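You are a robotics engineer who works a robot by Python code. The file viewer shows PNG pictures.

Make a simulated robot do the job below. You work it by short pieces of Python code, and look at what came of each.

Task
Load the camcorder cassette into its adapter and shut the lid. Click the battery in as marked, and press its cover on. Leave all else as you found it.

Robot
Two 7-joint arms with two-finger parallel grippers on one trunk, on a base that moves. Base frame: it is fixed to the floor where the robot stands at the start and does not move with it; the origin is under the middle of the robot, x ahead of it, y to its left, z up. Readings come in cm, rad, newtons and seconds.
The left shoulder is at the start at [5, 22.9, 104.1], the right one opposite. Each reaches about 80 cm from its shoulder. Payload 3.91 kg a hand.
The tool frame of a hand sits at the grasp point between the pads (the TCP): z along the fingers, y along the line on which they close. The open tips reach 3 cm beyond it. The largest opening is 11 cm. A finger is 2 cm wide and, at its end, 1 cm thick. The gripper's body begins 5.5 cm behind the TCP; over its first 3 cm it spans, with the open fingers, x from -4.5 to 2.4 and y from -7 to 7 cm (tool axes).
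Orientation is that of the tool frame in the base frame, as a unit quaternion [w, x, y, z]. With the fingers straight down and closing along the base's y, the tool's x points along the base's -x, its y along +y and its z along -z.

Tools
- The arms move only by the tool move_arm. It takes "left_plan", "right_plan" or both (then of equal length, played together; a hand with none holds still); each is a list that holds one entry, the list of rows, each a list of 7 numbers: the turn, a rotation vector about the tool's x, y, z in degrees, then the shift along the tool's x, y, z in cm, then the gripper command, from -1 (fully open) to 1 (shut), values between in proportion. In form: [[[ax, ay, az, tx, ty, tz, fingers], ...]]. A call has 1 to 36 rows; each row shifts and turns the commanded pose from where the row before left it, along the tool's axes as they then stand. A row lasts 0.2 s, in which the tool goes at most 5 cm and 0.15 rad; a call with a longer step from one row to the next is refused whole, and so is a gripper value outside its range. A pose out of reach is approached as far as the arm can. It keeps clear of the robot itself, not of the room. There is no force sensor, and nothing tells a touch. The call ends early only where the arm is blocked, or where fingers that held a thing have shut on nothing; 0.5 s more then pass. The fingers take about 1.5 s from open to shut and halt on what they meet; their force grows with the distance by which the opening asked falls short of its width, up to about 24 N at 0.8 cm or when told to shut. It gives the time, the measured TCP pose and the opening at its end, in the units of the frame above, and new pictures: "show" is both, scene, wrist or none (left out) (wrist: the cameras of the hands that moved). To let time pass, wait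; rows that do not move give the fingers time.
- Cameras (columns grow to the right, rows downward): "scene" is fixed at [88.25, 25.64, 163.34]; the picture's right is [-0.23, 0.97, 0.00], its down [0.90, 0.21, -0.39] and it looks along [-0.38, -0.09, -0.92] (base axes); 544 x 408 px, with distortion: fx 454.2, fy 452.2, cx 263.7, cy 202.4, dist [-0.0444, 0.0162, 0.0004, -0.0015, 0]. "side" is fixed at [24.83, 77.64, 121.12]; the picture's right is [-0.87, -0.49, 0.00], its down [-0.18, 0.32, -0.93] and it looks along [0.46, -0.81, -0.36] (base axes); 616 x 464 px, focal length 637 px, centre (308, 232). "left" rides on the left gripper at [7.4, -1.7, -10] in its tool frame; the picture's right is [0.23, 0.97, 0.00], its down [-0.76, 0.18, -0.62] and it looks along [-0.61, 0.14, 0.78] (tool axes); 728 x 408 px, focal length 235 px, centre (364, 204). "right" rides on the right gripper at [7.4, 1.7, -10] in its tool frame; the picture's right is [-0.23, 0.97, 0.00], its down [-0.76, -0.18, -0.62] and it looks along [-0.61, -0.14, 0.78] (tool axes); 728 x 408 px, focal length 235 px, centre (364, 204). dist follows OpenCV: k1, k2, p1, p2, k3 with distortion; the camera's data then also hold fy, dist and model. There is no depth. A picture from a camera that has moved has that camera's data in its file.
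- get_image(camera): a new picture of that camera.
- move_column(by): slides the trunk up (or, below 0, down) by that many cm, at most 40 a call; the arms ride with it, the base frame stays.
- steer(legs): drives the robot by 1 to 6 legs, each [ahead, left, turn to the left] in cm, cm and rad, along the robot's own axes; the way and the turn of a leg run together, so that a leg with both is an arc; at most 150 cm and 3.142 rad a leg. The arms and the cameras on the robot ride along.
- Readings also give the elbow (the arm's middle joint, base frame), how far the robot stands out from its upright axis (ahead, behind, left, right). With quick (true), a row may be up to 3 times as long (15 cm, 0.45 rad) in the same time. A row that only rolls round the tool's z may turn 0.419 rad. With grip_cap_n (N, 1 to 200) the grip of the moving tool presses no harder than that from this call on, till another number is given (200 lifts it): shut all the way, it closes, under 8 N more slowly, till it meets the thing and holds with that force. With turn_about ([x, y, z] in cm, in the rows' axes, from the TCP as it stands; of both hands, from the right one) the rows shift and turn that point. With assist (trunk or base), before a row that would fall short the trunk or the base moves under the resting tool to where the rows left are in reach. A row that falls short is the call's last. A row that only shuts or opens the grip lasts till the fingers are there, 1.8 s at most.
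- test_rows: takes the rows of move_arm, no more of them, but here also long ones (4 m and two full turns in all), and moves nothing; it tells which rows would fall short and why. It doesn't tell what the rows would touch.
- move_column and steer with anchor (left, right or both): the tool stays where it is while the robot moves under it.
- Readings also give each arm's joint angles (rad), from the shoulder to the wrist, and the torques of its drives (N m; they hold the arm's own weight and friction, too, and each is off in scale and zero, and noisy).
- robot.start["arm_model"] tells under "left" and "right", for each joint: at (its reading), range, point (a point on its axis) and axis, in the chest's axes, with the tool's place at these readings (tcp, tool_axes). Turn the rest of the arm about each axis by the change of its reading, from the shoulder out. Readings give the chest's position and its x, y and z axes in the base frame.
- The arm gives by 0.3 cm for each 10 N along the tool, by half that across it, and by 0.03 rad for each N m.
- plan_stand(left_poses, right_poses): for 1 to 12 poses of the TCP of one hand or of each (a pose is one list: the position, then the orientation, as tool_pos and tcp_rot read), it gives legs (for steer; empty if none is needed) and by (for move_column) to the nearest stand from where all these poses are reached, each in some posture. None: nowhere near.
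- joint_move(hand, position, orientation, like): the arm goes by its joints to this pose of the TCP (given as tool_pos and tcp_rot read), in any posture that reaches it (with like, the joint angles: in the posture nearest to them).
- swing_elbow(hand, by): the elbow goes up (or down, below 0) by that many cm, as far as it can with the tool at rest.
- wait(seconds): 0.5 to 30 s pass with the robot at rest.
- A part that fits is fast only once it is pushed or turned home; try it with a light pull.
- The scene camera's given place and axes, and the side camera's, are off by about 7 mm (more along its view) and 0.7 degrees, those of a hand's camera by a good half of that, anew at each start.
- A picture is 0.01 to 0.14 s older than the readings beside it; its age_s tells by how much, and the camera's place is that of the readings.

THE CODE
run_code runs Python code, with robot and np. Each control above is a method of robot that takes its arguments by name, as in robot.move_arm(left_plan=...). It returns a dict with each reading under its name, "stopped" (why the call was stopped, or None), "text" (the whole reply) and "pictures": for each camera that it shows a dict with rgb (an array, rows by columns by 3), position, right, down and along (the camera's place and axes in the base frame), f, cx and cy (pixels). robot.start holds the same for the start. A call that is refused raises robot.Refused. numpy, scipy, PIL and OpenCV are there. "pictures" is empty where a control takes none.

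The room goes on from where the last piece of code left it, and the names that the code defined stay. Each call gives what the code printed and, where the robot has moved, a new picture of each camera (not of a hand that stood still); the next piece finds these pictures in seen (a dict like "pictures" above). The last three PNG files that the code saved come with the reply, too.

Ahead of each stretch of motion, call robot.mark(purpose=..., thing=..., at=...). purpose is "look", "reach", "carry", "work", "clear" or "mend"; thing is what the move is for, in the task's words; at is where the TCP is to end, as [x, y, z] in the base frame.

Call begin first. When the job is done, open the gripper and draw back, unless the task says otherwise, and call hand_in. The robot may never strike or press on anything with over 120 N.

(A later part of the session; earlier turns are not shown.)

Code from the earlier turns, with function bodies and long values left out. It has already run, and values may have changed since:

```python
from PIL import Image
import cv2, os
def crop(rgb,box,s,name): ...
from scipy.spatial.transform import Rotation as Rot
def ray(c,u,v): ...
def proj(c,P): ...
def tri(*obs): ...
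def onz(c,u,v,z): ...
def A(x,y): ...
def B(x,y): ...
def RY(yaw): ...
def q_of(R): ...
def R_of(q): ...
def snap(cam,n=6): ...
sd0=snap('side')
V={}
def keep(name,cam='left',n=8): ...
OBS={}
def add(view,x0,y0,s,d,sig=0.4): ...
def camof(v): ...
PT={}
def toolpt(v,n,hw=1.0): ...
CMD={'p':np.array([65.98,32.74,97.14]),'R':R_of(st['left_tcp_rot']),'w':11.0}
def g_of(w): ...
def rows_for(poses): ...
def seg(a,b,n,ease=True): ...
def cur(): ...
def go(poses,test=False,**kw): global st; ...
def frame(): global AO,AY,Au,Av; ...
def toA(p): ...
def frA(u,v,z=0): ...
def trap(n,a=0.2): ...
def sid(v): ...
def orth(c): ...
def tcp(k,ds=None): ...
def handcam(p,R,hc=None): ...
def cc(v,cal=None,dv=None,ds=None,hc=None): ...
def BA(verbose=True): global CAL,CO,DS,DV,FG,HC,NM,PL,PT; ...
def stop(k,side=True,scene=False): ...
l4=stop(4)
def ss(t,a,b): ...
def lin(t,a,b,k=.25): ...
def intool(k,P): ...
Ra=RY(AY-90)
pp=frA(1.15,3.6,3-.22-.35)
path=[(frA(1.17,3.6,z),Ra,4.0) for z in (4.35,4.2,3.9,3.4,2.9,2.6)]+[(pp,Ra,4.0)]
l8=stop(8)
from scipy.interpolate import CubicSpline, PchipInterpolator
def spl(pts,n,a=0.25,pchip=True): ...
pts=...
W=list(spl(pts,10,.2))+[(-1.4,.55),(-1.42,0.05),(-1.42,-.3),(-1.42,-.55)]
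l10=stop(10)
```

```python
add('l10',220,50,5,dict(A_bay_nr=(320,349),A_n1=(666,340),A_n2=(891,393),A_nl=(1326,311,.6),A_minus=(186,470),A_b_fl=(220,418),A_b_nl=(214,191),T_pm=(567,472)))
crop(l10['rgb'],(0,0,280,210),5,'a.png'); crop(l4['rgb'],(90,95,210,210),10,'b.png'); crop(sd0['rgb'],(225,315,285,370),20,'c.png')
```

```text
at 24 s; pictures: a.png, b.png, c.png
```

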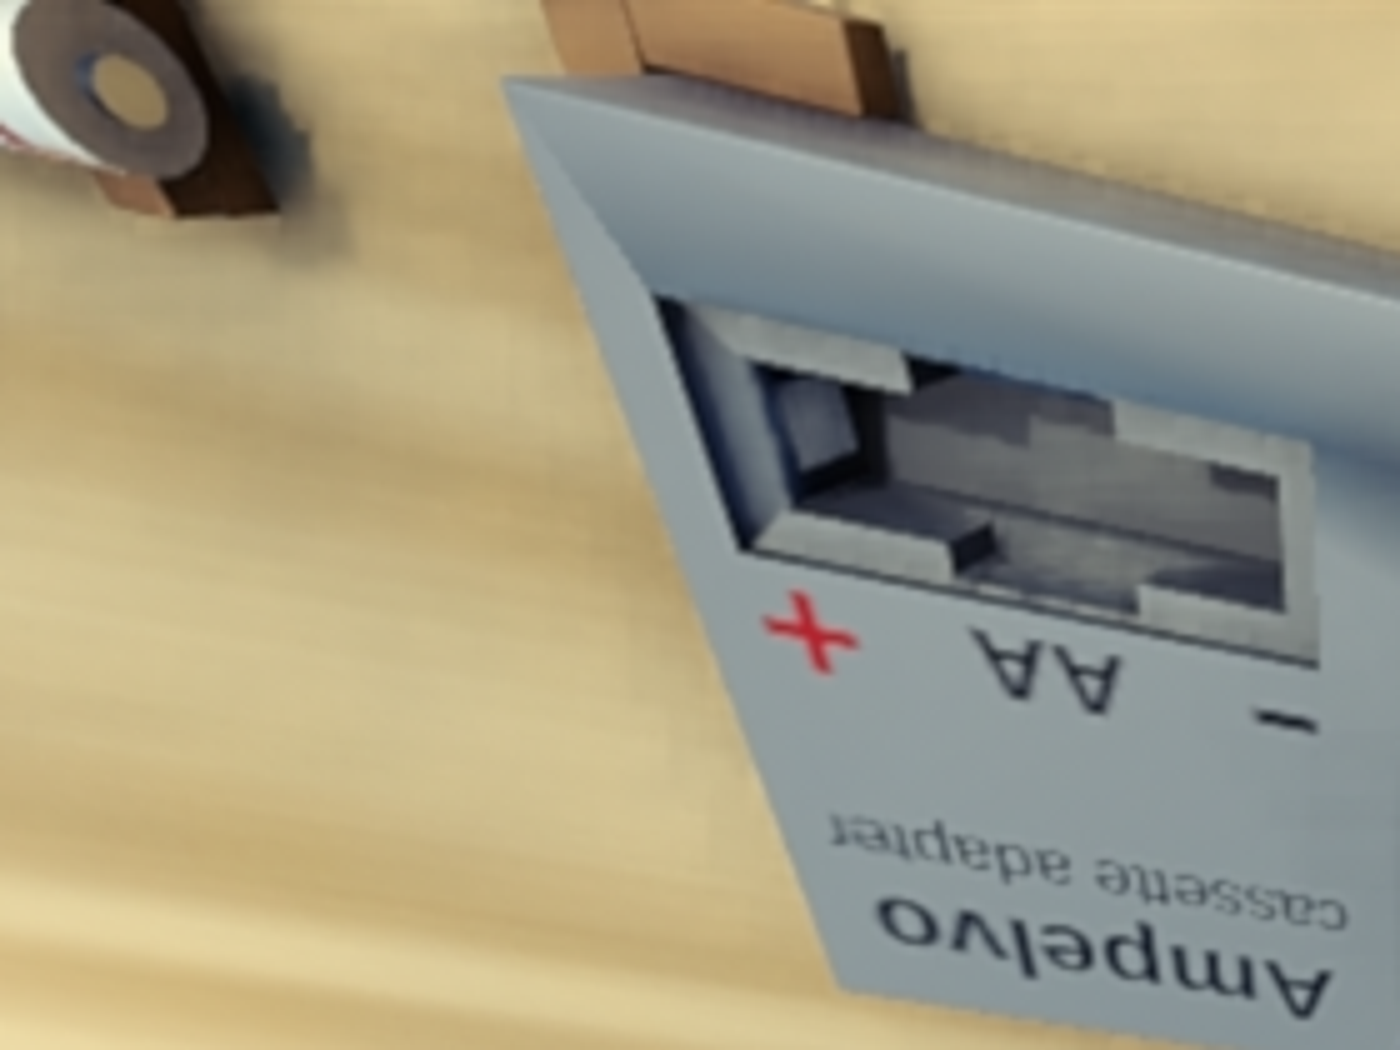

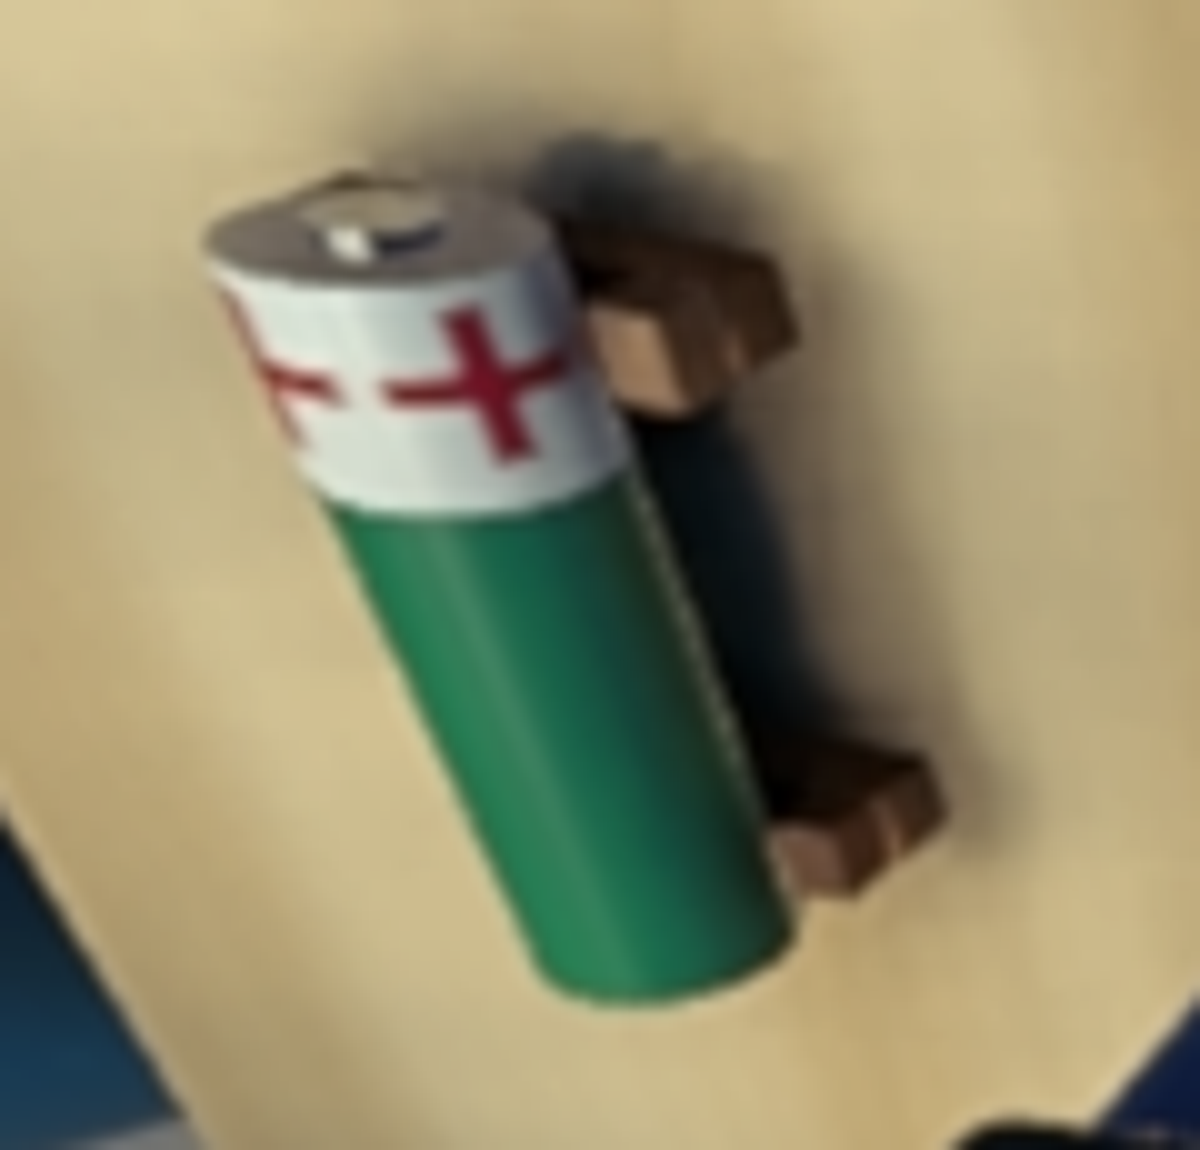

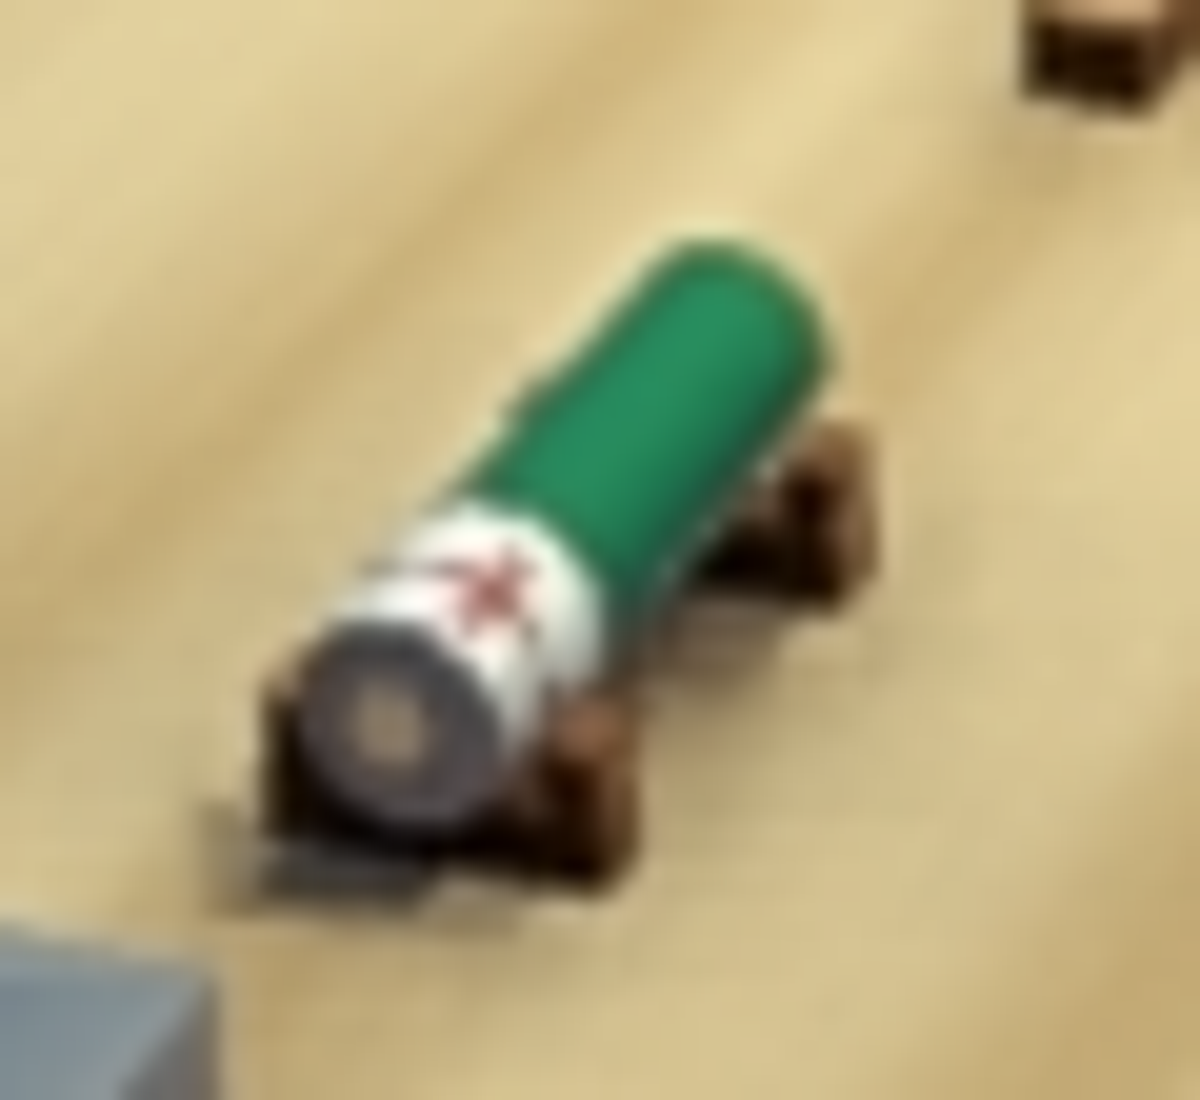

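```python
add('l10',0,0,5,dict(nub=(130,92),A_nr=(501,75),A_b_nr=(648,289),A_b_fr=(738,552),A_plus=(812,633),A_fr=(838,990),J_nr=(746,361),J_nl=(1280,478),J_fr=(793,505),J_fl=(1286,613),J_n1=(915,394),J_n2=(1115,440),J_f1=(946,540),J_f2=(1139,584)))
add('l4',90,95,10,dict(nub=(372,212))); add('sd0',225,315,20,dict(nub=(388,727)))
add('l1',120,40,7,dict(nub=(1042,211,.7)))
del OBS[('l3','A_plus')]
BA(False)
for n in PT:
    if n[0] in 'JKn' or n.startswith('A_b'): print(n,toA(PT[n]))
nb=toA(PT['nub'])
def overlay(v,polys,box,s,name,col=(255,0,0)):
    im=np.array(Image.fromarray(V[v]['rgb']).crop(box).resize((int((box[2]-box[0])*s),int((box[3]-box[1])*s)),Image.BICUBIC)); c=cc(v)
    for P in polys:
        q=((proj(c,np.array(P))-box[:2])*s-.5)*16
        cv2.polylines(im,[q.astype(np.int32)],False,col,1,cv2.LINE_AA,4)
    Image.fromarray(im).save(name)
def circ(c,a,b,r): return [c+r*(np.cos(t)*a+np.sin(t)*b) for t in np.linspace(0,2*np.pi,40)]
Z=np.array([0,0,1.])
bat=[circ(PT['nub']-Av*d,Au,Z,.715) for d in (.1,5.03)]
overlay('l4',bat,(90,95,210,210),8,'a.png');overlay('l1',bat,(200,40,290,100),12,'b.png')
Rp=RY(AY-180)
go([(frA(-.4,3.6,5),Ra,3.2),(frA(nb[0],nb[1]-2.5,4),Rp,3.2),(frA(nb[0],nb[1]-2.5,1.5),Rp,3.2),(frA(nb[0],-12,6),Ra,3.2),(frA(-2.4,-5.6,3),RY(AY),3.2),([77.3,11.2,86],RY(62),4),([77.3,11.2,82],RY(62),4)],test=True)
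```

```text
l1 rms 0.27 []
l10 rms 0.26 []
l2 rms 0.35 [('C_nr', [0.6, -1.0])]
l3 rms 0.23 []
l4 rms 0.21 []
l5 rms 0.21 []
l6 rms 0.21 []
l7 rms 0.22 []
l8 rms 0.20 []
r0 rms 0.29 []
r1 rms 0.23 []
sc0 rms 0.23 []
sd0 rms 0.25 []
sd1 rms 0.31 []
sd2 rms 0.25 []
sd3 rms 0.20 []
sd7 rms 0.31 []
HC [-0.197 -0.046 -0.038 -0.21  -0.013  0.494] [0.03  0.027 0.033 0.11  0.085 0.059] CO [-0.032  0.003 -0.018] FG [0.944 0.079]
{'A': (81.6, 0.036), 'B': (79.048, 0.08), 'C': (81.102, 0.038), 'J': (81.295, 0.051), 'K': (79.227, 0.056), 's': (81.399, 0.048)}
7 [67.308 40.767 86.046] [ 0.115 -0.346  9.071] (array([-0.065, -0.074,  0.035]), array([ 0.192, -0.236, -0.18 ]))
8 [67.244 40.77  84.448] [-0.015 -0.203  9.015] None
9 [74.663 42.007 90.075] [-0.075  0.072  9.11 ] (array([-0.124, -0.042, -0.031]), array([-0.081,  0.066, -0.087]))
10 [65.743 40.548 84.681] [ 0.019 -0.243  9.102] None
AO [66.763 37.107 81.593] 99.15331228272434
A_b_fl [-1.152 -2.559  0.006]
A_b_fr [-1.152 -8.637  0.01 ]
A_b_nl [-3.647 -2.53   0.004]
A_b_nr [-3.643 -8.631  0.013]
A_bay_nl [-2.184  8.597  0.008]
A_bay_nr [-2.213 -1.439  0.009]
K_1 [  3.543 -29.042  -2.369]
K_2 [  5.417 -30.445  -2.365]
K_3 [  8.968 -25.62   -2.359]
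K_4 [  7.048 -24.226  -2.372]
notch_fl [ 4.205  4.879 -1.372]
notch_fr [ 4.216  2.334 -1.326]
J_f1 [-1.628 -6.608 -0.301]
J_f2 [-1.607 -4.6   -0.297]
J_fl [-1.62  -3.006 -0.298]
J_fr [-1.65  -8.141 -0.304]
J_n1 [-3.128 -6.598 -0.297]
J_n2 [-3.126 -4.65  -0.296]
J_nl [-3.113 -2.993 -0.296]
J_nr [-3.108 -8.137 -0.292]
nub [ -3.99  -13.78   -1.202]
left hand would fall short: row 6, 7 (row 6: joint 1, 2 at its end (1 is at the shoulder); short by 4.1 cm and 0.105 rad; another posture of the arm reaches the last pose; with assist the robot looks for a place from which the rows are in reach)
at 24 s; pictures: scene, side, a.png, b.png
```

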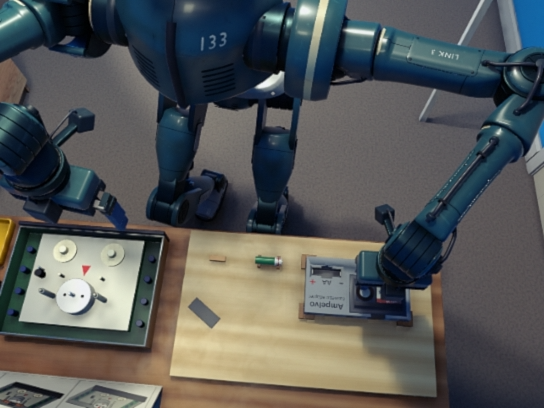

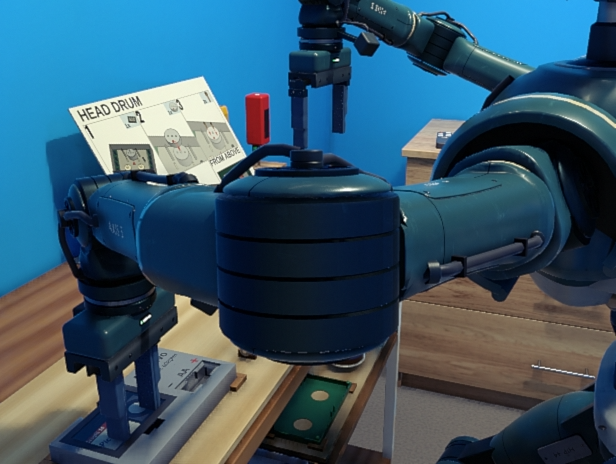

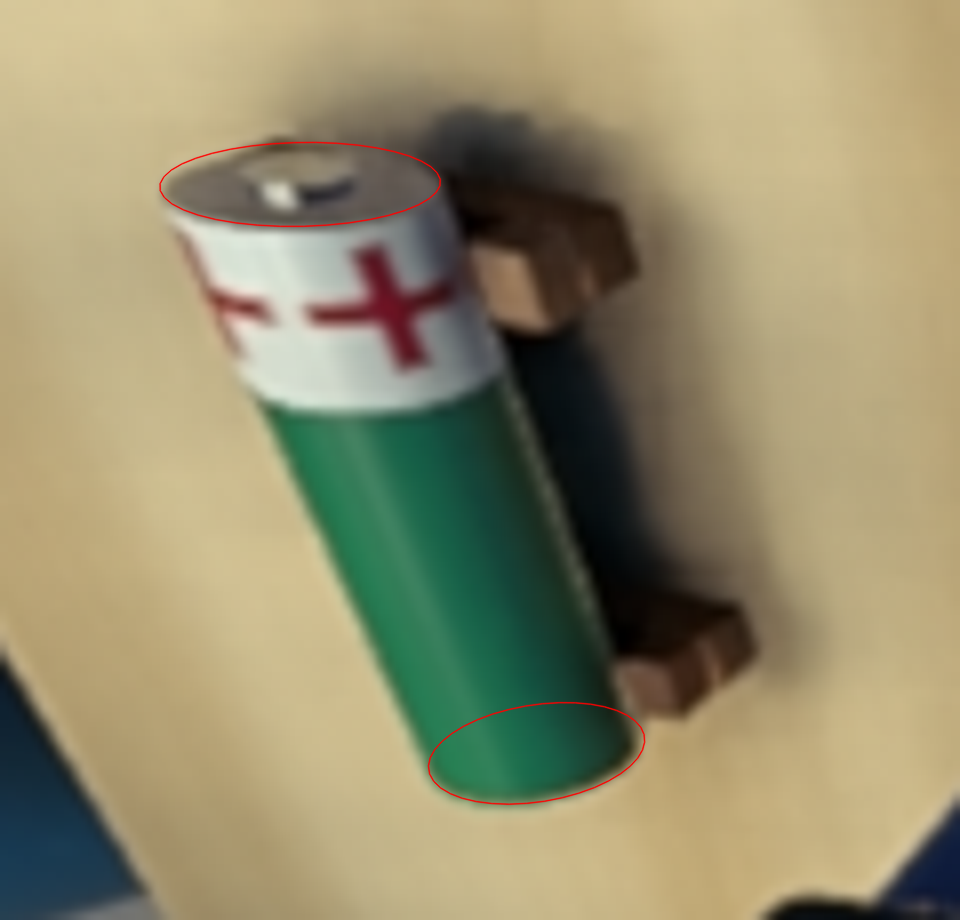

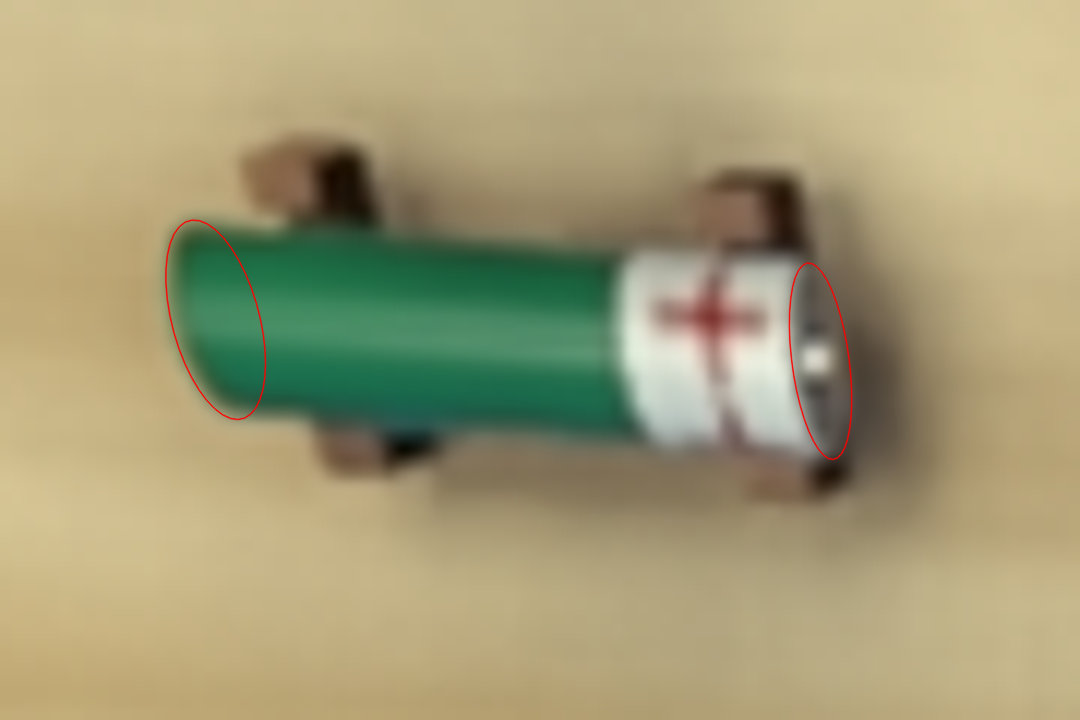

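```python
bc=nb+[0,-2.51,0]
robot.mark(purpose='reach',thing='battery',at=frA(bc[0],bc[1],1.55).round(1).tolist())
a0=toA(CMD['p']);n=14;path=[]
for i in range(1,n+1):
    t=i/n; s=ss(t,.1,.95); h=a0[2]+(5.3-a0[2])*ss(t,0,.25)+(3.2-5.3)*ss(t,.65,1)
    path.append((frA(a0[0]+(bc[0]-a0[0])*s,a0[1]+(bc[1]-a0[1])*s,h),RY(AY-90-90*lin(t,.08,1,.16)),3.2 if i>2 else 4.0))
print(np.abs(np.array(rows_for(path))).max(0))
go(path)
l11=stop(11,scene=True)
crop(l11['rgb'],(280,70,440,200),9,'a.png'); crop(l11['rgb'],(300,0,728,200),3.5,'b.png'); crop(V['sd11']['rgb'],(20,280,300,464),5,'c.png')
```

```text
[0.    0.    8.319 1.631 2.41  1.2   0.418]
stopped None t 26.8 pos [65.34, 20.33, 84.74] err [-0.075 -0.06  -0.053] rot err [ 0.174 -0.149  0.091] w 3.23
 q [-0.878, 2.351, 0.75, 2.206, 1.808, -1.082, -0.251] tau [8.62, 3.76, 3.82, -1.07, -0.06, 0.07, 0.1] chest [29.23, -0.03, 104.03]
at 27 s; pictures: scene, left, side, a.png, b.png, c.png
```

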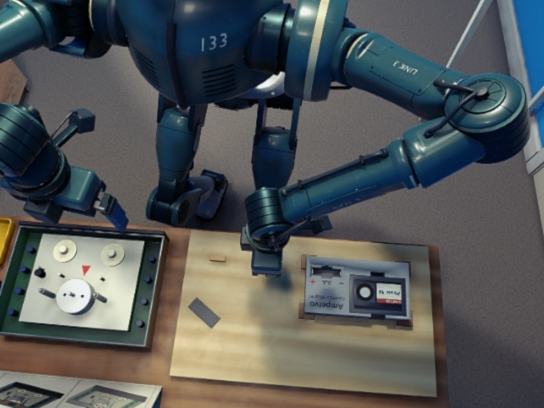

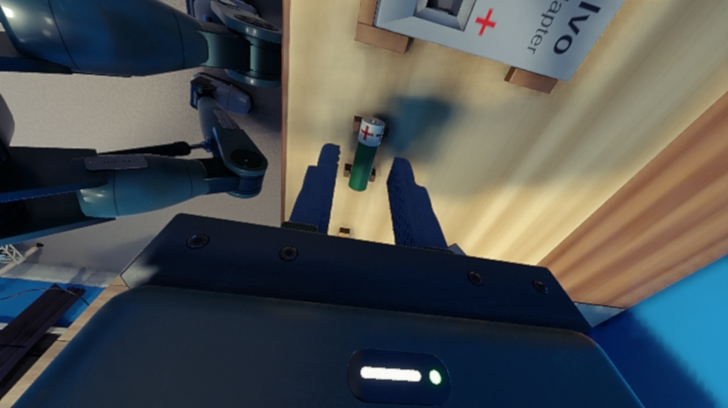

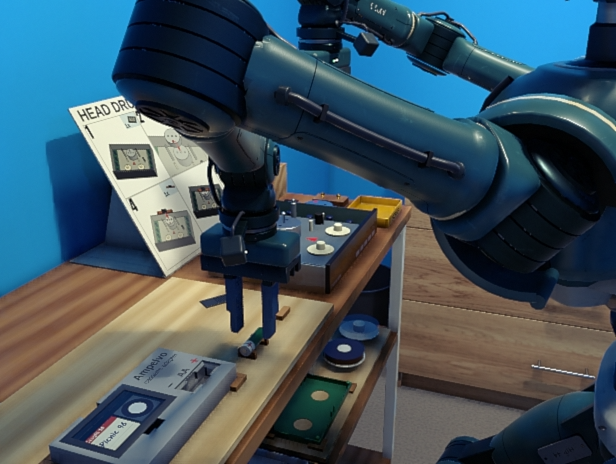

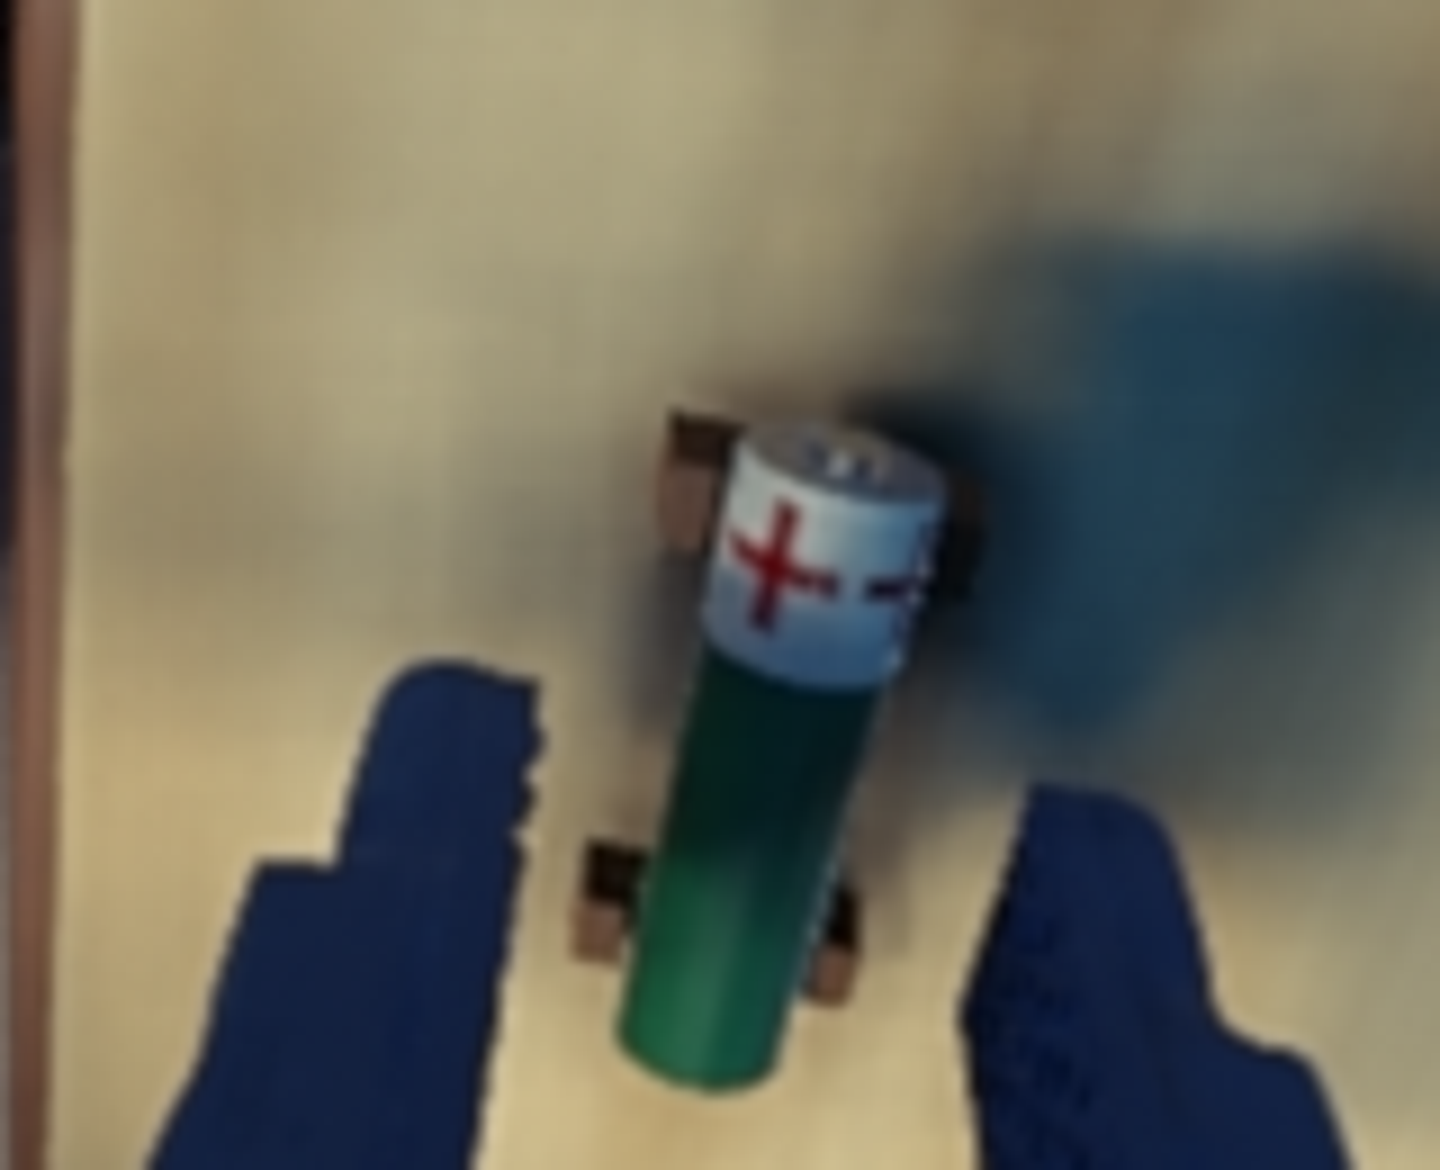

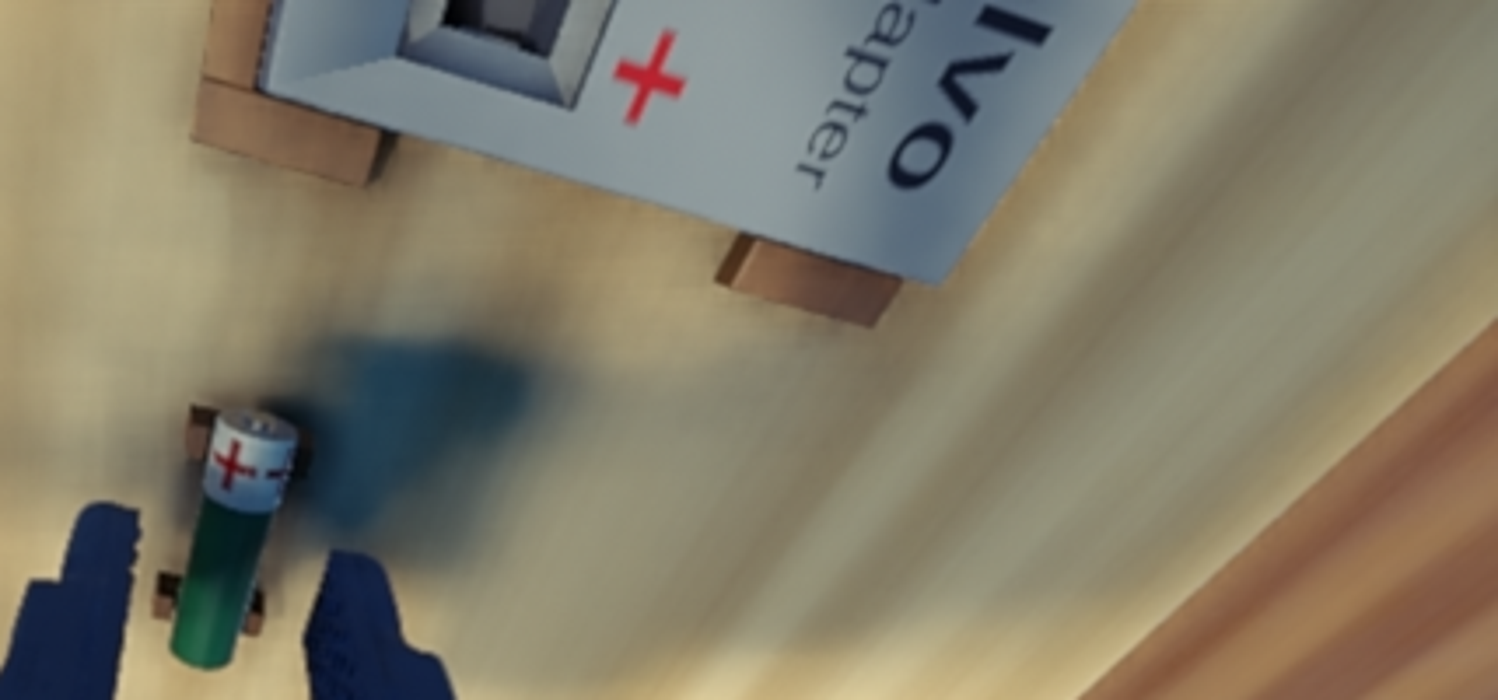

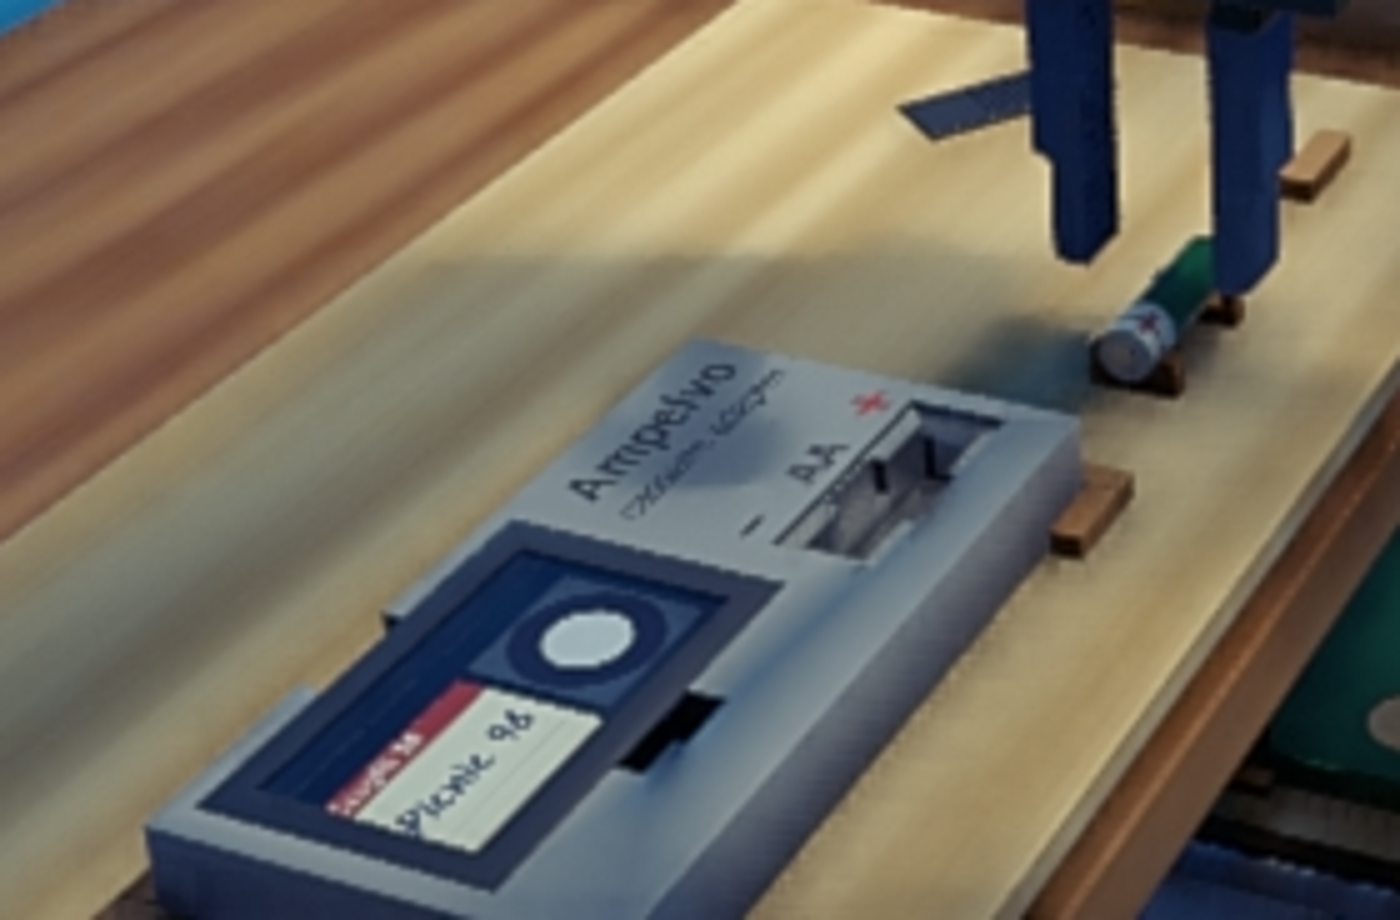

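```python
add('l11',280,70,9,dict(nub=(847,447,.6),T_pm=(541,680),T_pp=(1031,783),T_mp=(957,1015,.8)))
add('l11',300,0,3.5,dict(A_nr=(265,92,.6),A_fr=(941,287,.6),A_plus=(650,78),A_b_nr=(394,57,.6),A_b_fr=(572,111,.6),J_nr=(439,24,.6),J_fr=(548,57,.6)))
add('sd11',20,280,5,dict(T_pp=(1088,267,.6),T_mp=(1119,231,.6)))
BA(False)
nb=toA(PT['nub']);print(nb,toA(tcp('11')[0]))
for n in PT:
    if n[0] in 'J' or n.startswith('A_b_'): print(n,toA(PT[n]))
bat=[circ(PT['nub']-Av*d,Au,Z,.71) for d in (.1,5.03)]
overlay('l11',bat,(320,100,420,200),10,'a.png'); crop(l11['rgb'],(400,0,490,40),14,'b.png')
```

```text
l1 rms 0.27 []
l10 rms 0.27 []
l11 rms 0.33 []
l2 rms 0.34 [('C_nr', [0.6, -0.9])]
l3 rms 0.23 []
l4 rms 0.21 []
l5 rms 0.22 []
l6 rms 0.21 []
l7 rms 0.23 []
l8 rms 0.19 []
r0 rms 0.29 []
r1 rms 0.22 []
sc0 rms 0.23 []
sd0 rms 0.25 []
sd1 rms 0.31 []
sd11 rms 0.17 []
sd2 rms 0.25 []
sd3 rms 0.22 []
sd7 rms 0.32 []
HC [-0.199 -0.038 -0.051 -0.18  -0.031  0.494] [0.029 0.024 0.028 0.107 0.078 0.057] CO [-0.038  0.003 -0.021] FG [0.947 0.082]
{'A': (81.609, 0.034), 'B': (79.047, 0.079), 'C': (81.106, 0.036), 'J': (81.266, 0.041), 'K': (79.237, 0.054), 's': (81.403, 0.047)}
8 [67.242 40.772 84.446] [-0.013 -0.198  9.012] None
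9 [74.663 42.01  90.072] [-0.073  0.076  9.105] (array([-0.124, -0.04 , -0.033]), array([-0.079,  0.07 , -0.092]))
10 [65.739 40.551 84.68 ] [ 0.019 -0.232  9.096] None
11 [65.331 20.399 84.757] [  0.21   -0.014 -80.724] (array([-0.084,  0.009, -0.036]), array([ 0.139, -0.135,  0.123]))
AO [66.759 37.106 81.599] 99.16297381966231
[ -4.    -13.784  -1.203] [ -4.07  -16.267   3.158]
A_b_fl [-1.155 -2.554  0.008]
A_b_fr [-1.159 -8.632  0.013]
A_b_nl [-3.65  -2.524  0.006]
A_b_nr [-3.646 -8.628  0.016]
J_f1 [-1.619 -6.626 -0.335]
J_f2 [-1.597 -4.612 -0.332]
J_fl [-1.611 -3.013 -0.332]
J_fr [-1.64  -8.165 -0.339]
J_n1 [-3.123 -6.616 -0.332]
J_n2 [-3.12  -4.661 -0.331]
J_nl [-3.107 -2.998 -0.331]
J_nr [-3.105 -8.165 -0.333]
at 27 s; pictures: a.png, b.png
```

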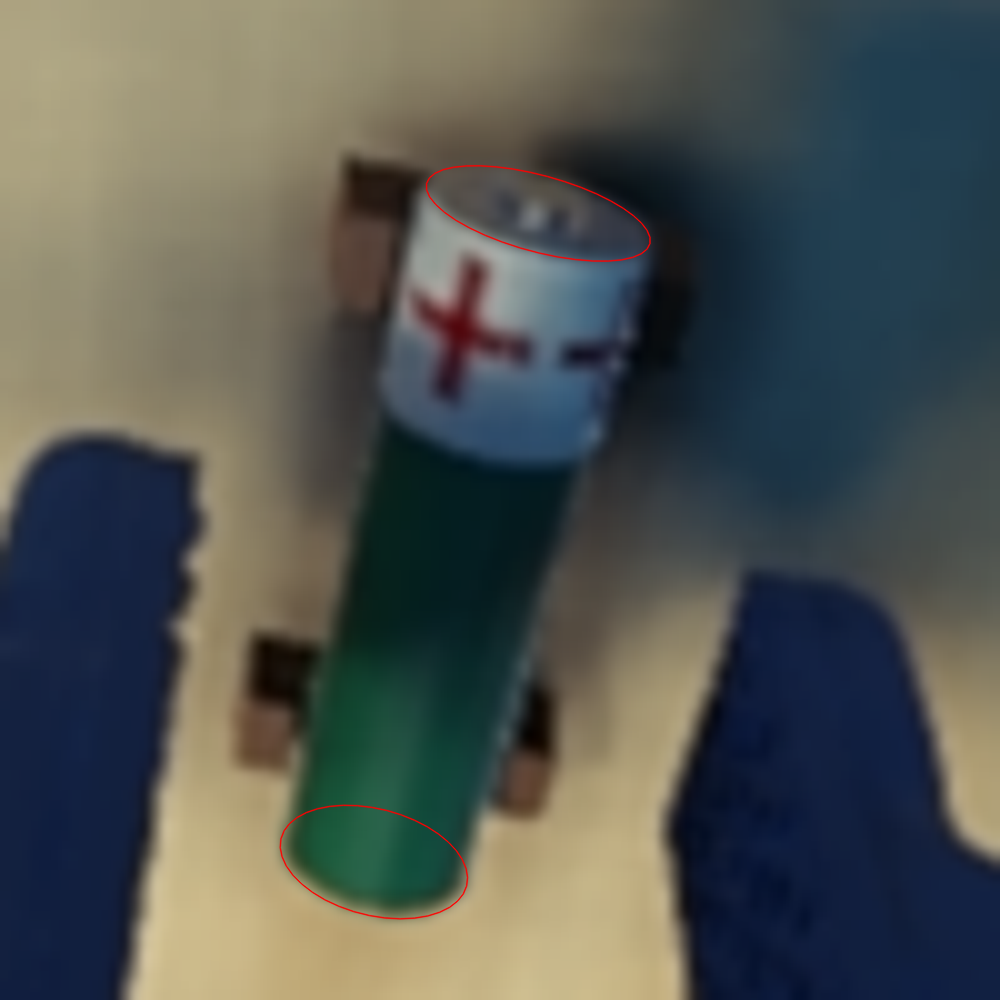

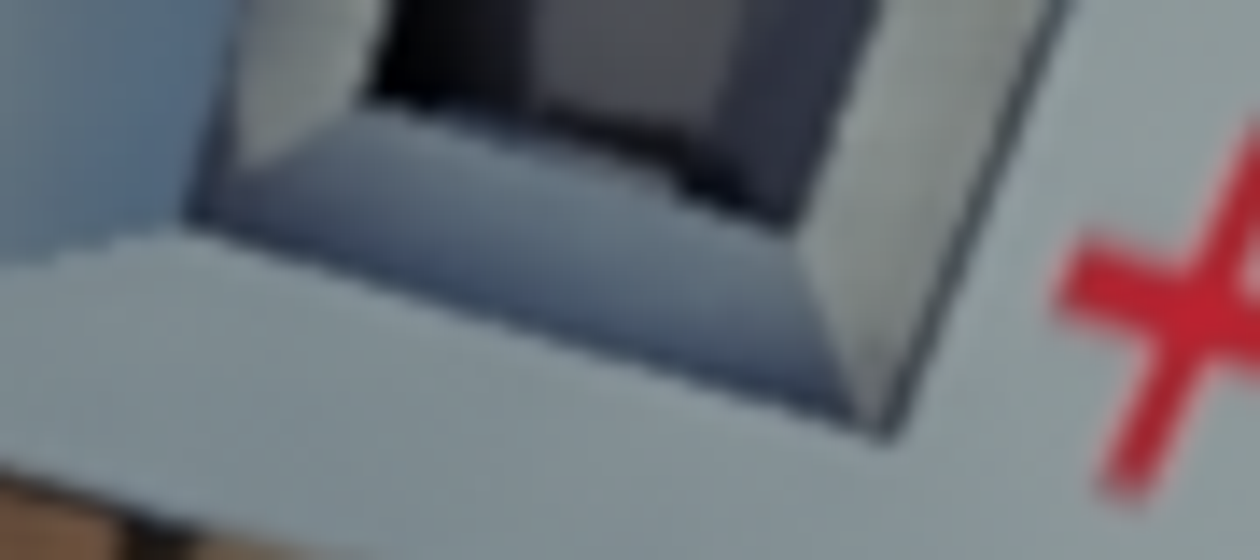

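```python
pg=frA(nb[0]+.06,nb[1]-2.51,1.62); Rg=Rot.from_rotvec(np.radians([-.05,.1,-.1]))*RY(AY-180)
robot.mark(purpose='reach',thing='battery',at=pg.round(1).tolist())
go(seg(cur(),(pg,Rg,2.4),3)+[(pg,Rg,0.4)],grip_cap_n=12)
l12=stop(12)
crop(l12['rgb'],(280,70,440,200),9,'a.png'); crop(l12['rgb'],(340,0,640,120),5,'b.png'); crop(V['sd12']['rgb'],(205,300,305,380),12,'c.png')
```

```text
stopped None t 28.5 pos [65.49, 20.43, 83.22] err [0.026 0.038 0.001] rot err [ 0.137 -0.174  0.269] w 1.31
 q [-0.915, 2.363, 0.731, 2.199, 1.773, -1.047, -0.237] tau [9.36, 3.14, 3.55, -0.42, -0.04, 0.1, 0.1] chest [29.23, -0.03, 104.03]
at 29 s; pictures: scene, left, side, a.png, b.png, c.png
```

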